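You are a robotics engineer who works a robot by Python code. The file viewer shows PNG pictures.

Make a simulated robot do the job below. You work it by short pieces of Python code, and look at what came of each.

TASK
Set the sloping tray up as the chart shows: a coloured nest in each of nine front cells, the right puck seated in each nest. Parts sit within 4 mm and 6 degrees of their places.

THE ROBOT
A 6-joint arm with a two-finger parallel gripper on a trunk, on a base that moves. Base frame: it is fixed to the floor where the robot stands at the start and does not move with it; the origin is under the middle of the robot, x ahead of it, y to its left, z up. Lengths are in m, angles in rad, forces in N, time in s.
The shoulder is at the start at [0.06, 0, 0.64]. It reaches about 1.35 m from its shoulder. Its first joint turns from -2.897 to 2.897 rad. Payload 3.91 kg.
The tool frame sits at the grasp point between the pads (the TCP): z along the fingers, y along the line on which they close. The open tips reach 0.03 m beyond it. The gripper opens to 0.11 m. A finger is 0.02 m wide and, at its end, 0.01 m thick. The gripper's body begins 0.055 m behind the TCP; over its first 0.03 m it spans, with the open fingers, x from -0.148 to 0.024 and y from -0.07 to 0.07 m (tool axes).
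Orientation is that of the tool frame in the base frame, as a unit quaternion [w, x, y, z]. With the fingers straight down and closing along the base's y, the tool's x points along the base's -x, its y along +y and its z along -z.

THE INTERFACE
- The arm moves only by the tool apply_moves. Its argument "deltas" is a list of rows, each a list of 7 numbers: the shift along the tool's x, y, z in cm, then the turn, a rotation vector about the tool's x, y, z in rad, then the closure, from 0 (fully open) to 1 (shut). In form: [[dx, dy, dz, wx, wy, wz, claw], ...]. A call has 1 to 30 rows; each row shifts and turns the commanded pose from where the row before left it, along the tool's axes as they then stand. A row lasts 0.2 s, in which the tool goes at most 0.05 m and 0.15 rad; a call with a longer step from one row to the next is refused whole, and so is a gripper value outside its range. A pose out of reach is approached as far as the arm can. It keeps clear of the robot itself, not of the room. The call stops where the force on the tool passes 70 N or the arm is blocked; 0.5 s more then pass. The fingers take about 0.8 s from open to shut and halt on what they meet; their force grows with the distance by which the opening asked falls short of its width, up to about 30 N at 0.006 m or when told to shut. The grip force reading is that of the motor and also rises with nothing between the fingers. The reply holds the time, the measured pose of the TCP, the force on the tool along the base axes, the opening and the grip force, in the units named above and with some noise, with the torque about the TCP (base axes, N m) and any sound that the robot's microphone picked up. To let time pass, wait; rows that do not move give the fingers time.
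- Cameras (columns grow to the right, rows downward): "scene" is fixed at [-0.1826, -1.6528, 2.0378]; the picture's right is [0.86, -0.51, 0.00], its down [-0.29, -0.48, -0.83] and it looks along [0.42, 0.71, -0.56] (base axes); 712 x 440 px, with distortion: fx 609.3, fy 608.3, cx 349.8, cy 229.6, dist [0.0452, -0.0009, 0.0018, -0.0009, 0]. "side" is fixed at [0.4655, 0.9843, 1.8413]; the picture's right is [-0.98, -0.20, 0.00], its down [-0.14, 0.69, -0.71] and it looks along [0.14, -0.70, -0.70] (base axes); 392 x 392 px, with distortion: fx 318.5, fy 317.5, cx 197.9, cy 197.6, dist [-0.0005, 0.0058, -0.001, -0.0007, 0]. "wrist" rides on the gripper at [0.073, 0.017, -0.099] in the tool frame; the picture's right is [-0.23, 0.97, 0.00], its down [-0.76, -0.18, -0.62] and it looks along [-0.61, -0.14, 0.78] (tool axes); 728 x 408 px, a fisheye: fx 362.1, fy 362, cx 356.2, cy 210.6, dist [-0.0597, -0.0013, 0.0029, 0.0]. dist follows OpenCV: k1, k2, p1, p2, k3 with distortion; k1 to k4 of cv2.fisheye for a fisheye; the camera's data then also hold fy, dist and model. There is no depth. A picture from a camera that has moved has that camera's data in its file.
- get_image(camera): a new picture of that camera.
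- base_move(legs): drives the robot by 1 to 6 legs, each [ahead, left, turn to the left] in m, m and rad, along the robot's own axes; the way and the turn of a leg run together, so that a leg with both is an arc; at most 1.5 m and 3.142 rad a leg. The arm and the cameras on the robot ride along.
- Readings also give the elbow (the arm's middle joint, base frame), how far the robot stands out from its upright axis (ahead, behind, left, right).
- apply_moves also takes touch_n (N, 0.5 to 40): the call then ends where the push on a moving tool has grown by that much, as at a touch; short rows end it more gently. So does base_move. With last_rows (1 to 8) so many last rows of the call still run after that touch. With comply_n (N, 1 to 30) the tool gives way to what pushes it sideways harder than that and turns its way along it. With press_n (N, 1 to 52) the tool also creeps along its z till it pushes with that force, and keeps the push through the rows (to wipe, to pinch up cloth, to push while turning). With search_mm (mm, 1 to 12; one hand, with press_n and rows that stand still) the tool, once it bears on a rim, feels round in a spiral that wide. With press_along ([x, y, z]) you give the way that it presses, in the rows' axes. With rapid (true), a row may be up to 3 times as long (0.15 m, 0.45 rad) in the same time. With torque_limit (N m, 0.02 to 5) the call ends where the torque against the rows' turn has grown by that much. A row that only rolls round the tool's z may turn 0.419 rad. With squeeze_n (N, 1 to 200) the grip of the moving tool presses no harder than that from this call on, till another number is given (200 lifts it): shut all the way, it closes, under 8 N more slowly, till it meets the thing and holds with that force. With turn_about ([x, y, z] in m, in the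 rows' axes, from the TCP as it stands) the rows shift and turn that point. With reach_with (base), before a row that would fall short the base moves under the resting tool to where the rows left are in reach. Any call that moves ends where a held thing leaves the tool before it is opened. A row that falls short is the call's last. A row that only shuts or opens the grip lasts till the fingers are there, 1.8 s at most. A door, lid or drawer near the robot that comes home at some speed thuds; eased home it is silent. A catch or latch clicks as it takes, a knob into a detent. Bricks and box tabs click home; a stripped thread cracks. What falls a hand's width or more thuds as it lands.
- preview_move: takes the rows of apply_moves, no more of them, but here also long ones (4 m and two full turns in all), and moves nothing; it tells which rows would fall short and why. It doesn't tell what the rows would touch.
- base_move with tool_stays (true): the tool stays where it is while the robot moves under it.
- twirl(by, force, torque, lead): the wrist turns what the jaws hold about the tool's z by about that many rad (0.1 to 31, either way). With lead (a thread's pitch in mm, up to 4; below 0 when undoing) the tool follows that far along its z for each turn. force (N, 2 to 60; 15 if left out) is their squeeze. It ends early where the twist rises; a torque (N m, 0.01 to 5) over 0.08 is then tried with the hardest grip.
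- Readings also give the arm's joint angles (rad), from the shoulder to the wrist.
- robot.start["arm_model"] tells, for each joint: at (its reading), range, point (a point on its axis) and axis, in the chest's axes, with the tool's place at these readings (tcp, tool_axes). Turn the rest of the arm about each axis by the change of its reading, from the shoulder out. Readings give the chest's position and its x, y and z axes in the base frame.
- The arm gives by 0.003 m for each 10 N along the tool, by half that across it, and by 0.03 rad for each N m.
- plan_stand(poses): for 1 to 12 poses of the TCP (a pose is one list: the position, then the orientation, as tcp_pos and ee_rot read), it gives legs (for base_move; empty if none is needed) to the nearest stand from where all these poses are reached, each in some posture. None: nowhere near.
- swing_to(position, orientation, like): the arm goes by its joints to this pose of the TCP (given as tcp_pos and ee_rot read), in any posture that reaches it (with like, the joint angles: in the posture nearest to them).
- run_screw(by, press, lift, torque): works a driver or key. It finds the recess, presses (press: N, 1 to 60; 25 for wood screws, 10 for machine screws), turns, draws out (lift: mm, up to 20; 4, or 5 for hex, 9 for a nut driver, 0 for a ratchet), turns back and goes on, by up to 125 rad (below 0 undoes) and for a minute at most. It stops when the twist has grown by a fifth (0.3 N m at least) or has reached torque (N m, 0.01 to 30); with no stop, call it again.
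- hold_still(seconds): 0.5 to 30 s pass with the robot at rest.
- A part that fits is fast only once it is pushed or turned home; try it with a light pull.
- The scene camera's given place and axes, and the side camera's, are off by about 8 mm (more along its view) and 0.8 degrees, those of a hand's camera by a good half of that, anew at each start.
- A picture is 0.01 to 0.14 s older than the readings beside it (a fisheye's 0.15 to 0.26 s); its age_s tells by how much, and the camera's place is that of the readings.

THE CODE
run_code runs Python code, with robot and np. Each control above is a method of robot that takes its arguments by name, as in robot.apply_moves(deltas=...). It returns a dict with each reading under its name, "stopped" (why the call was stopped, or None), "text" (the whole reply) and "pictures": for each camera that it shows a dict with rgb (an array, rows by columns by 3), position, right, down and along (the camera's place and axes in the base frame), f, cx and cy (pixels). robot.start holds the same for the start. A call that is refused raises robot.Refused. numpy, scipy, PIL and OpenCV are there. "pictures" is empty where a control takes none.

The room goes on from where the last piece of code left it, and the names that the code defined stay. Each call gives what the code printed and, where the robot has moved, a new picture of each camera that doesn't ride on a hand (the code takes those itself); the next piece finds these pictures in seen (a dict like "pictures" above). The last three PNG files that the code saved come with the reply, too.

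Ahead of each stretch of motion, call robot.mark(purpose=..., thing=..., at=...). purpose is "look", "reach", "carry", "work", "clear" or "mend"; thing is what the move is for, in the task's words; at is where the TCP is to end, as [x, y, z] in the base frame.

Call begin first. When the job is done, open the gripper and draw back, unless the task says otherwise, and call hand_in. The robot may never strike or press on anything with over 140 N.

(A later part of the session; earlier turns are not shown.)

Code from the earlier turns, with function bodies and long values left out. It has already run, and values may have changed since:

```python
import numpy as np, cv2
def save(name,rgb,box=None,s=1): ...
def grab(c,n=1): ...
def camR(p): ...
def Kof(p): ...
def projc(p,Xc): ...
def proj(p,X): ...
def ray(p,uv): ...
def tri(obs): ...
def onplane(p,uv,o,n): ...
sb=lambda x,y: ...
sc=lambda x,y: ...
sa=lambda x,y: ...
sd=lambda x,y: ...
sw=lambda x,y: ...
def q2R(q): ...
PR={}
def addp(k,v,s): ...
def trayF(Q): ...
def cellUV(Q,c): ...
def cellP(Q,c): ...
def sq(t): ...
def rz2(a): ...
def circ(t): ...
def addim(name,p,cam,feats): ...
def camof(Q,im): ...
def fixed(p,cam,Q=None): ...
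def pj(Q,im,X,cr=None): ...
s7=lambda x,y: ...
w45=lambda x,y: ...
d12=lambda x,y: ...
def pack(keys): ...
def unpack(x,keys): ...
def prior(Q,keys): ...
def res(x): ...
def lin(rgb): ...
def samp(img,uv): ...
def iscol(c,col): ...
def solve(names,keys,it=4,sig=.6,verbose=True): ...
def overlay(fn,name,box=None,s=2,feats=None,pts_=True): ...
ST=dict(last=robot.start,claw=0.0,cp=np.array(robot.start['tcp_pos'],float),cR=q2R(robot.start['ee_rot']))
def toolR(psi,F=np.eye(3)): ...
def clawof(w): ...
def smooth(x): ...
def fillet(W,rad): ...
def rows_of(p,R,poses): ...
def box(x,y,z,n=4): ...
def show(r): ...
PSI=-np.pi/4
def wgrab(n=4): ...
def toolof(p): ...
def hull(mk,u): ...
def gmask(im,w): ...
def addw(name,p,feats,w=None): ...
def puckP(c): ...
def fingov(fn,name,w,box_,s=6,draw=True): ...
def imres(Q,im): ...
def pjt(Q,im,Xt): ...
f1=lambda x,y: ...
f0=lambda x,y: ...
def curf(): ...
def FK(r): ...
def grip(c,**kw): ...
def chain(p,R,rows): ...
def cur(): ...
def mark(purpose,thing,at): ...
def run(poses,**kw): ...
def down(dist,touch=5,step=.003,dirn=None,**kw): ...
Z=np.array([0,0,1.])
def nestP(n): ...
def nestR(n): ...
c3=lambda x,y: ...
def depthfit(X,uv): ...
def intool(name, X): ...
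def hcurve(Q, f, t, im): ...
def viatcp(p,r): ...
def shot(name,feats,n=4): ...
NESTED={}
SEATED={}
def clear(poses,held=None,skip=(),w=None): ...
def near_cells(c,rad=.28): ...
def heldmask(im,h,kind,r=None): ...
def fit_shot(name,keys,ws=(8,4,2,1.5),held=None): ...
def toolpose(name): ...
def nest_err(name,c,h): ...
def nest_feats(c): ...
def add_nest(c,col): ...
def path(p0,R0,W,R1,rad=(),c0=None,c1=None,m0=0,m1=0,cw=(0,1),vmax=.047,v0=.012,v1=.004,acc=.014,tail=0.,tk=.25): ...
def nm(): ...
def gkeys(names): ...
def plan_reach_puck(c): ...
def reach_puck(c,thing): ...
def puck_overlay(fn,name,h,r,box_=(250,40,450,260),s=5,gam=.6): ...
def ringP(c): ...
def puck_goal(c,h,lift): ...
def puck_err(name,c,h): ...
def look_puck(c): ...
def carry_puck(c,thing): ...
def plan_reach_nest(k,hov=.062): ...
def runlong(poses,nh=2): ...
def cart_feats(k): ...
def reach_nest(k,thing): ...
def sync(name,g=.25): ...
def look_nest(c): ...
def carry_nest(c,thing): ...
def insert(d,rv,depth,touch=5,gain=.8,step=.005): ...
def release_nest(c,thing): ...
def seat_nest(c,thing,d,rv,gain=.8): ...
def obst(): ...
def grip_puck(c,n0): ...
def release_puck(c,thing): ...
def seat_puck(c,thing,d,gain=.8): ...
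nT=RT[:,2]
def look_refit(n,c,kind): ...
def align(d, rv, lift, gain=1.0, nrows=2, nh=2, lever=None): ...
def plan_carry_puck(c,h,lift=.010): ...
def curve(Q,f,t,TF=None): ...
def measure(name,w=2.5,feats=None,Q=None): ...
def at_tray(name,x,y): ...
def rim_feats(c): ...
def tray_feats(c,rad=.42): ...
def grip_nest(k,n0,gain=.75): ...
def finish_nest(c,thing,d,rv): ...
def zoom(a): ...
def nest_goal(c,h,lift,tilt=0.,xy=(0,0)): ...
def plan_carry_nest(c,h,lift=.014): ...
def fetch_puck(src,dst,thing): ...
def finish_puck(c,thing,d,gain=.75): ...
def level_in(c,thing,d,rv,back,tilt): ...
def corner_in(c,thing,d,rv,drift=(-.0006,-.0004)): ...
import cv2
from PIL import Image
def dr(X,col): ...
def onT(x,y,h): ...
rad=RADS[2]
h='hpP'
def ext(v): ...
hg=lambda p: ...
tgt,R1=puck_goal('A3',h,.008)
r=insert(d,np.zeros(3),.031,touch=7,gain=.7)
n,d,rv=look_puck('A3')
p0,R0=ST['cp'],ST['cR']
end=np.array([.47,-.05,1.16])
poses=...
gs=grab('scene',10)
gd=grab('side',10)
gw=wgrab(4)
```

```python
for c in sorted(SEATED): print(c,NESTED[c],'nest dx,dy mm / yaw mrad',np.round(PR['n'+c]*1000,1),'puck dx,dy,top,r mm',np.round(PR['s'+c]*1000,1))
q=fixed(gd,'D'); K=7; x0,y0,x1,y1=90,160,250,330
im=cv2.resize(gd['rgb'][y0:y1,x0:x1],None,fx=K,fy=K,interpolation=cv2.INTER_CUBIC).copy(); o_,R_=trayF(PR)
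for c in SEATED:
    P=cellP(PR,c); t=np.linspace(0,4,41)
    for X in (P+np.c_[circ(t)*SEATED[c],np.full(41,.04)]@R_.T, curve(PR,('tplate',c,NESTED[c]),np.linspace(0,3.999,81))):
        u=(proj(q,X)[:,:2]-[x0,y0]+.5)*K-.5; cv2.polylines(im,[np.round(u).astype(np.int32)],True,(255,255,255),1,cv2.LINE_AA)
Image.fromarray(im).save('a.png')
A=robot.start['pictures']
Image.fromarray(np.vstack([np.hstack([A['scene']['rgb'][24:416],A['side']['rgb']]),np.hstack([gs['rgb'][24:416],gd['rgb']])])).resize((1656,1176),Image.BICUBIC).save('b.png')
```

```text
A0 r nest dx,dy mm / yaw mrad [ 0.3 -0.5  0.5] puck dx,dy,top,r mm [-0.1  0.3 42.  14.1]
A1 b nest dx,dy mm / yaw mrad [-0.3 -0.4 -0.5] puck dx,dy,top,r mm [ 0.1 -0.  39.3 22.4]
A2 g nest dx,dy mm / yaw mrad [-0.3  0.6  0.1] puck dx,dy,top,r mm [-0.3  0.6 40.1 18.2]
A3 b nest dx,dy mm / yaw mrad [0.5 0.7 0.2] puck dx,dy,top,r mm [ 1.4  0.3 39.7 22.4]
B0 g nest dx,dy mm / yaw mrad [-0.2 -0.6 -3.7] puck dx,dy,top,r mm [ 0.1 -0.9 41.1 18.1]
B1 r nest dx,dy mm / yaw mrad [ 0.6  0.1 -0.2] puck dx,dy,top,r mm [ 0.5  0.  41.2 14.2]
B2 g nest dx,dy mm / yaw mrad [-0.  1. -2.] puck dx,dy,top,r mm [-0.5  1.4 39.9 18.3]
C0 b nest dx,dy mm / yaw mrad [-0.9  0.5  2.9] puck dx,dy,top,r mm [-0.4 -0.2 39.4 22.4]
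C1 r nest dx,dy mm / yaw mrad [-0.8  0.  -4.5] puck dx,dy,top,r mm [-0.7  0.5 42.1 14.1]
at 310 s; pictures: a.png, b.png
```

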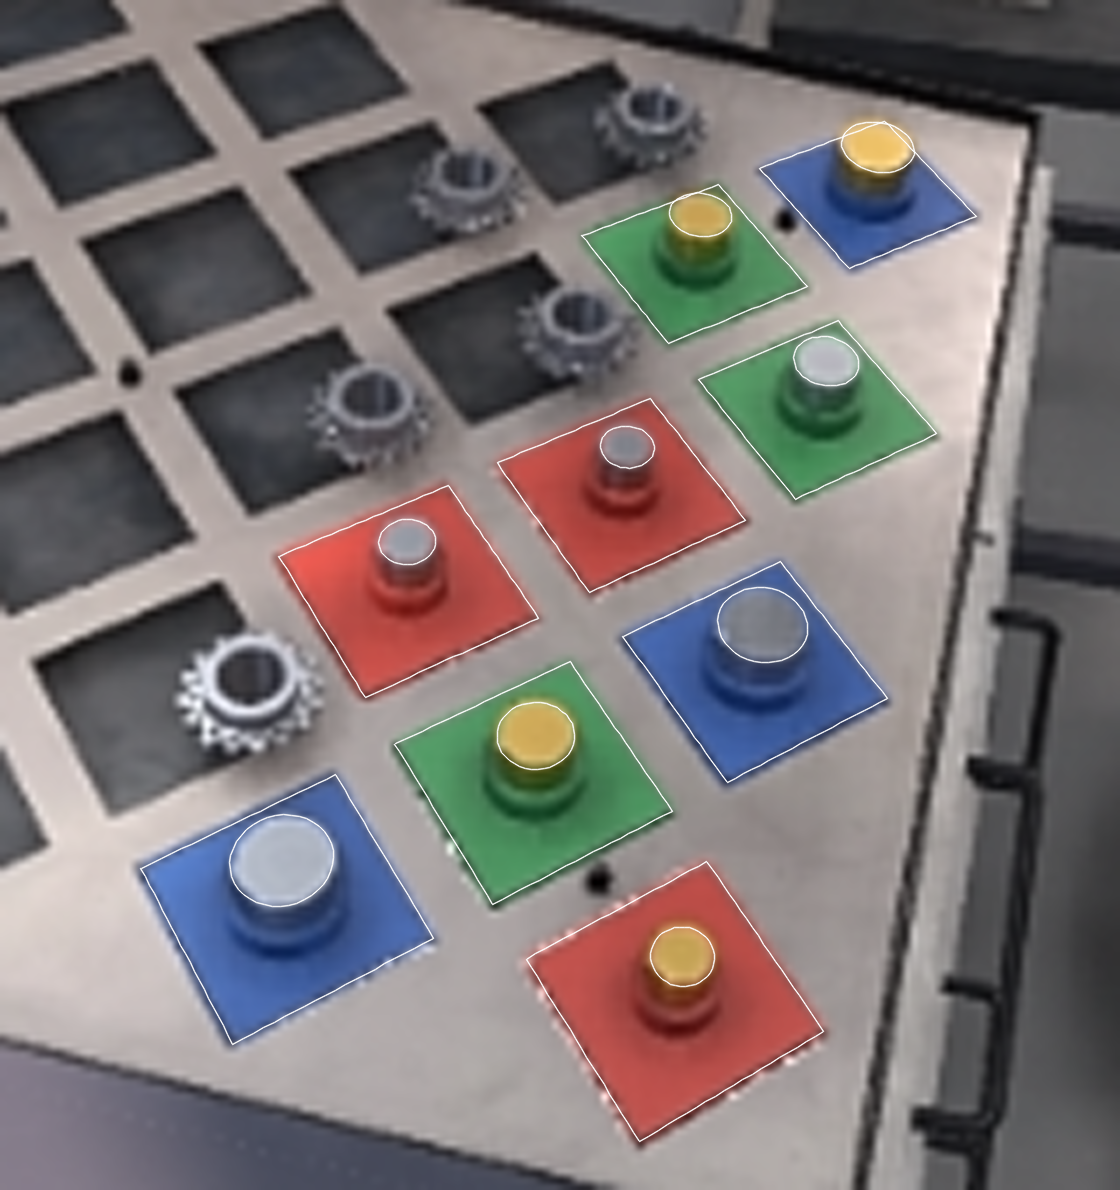

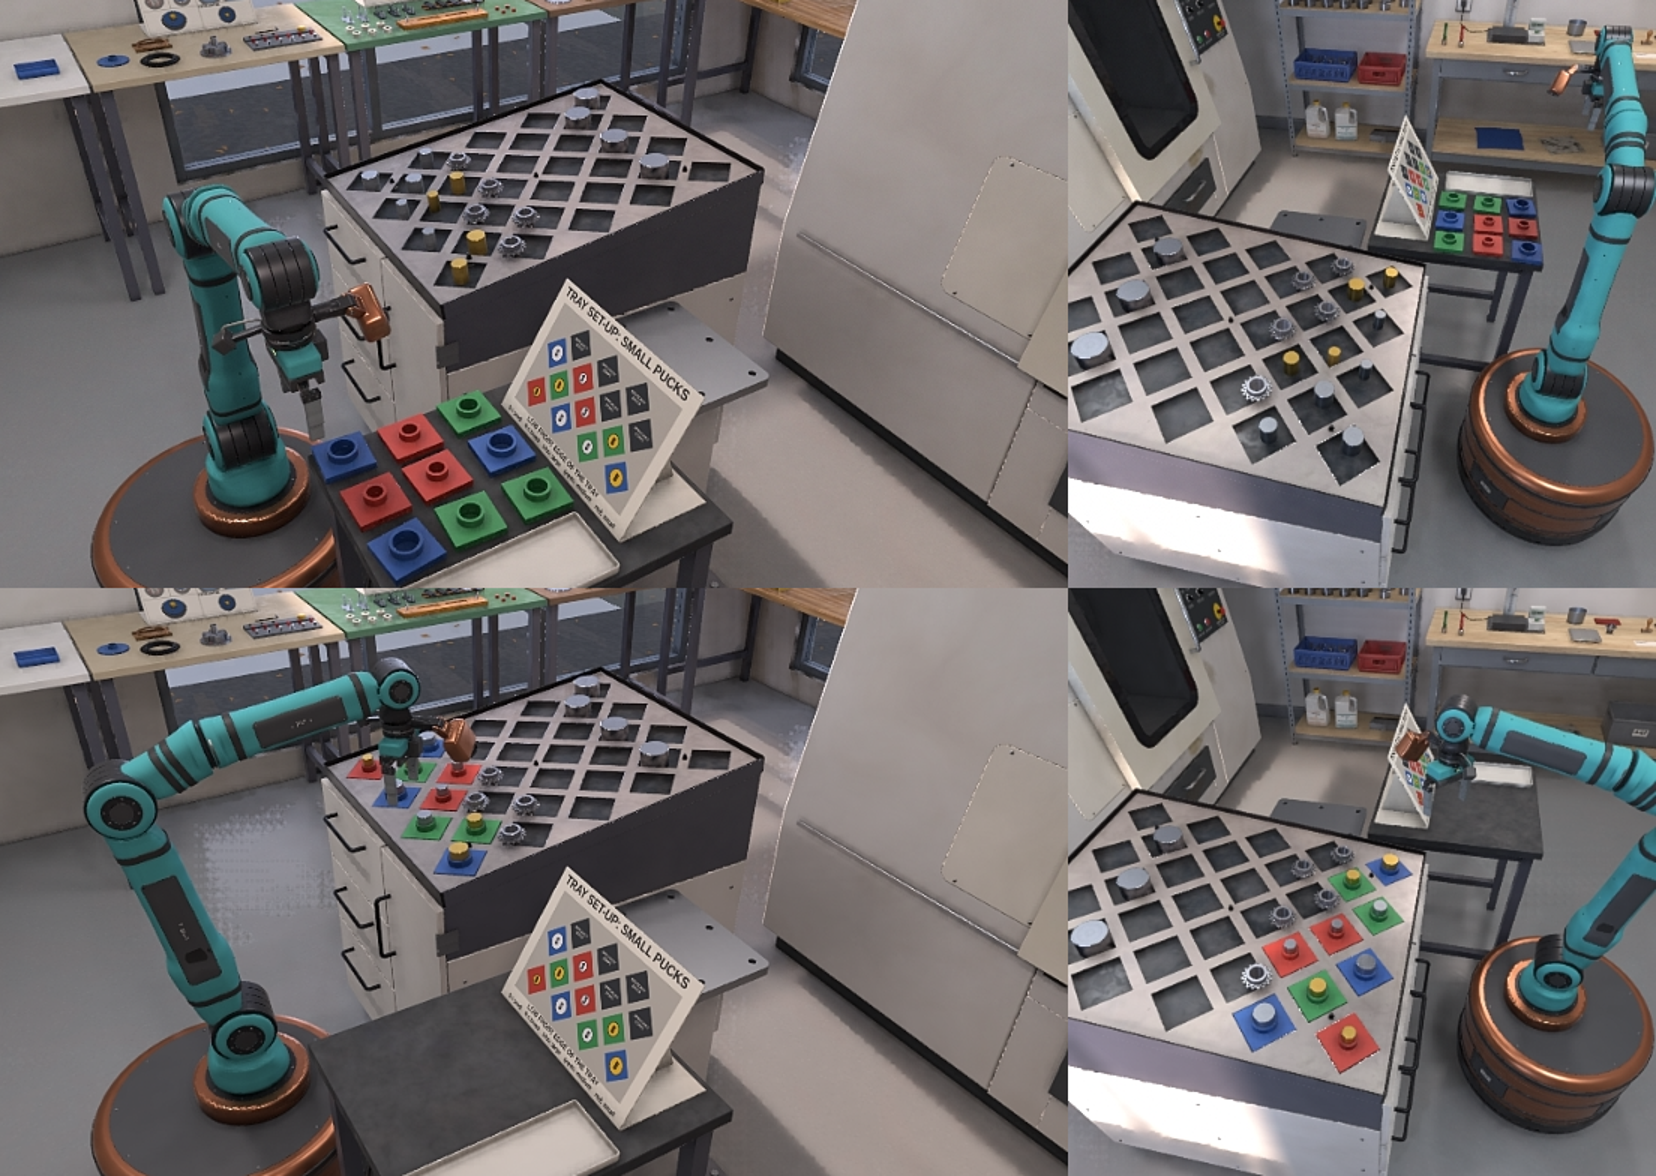

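Request:
hand_in()

```text
Handed in.
```

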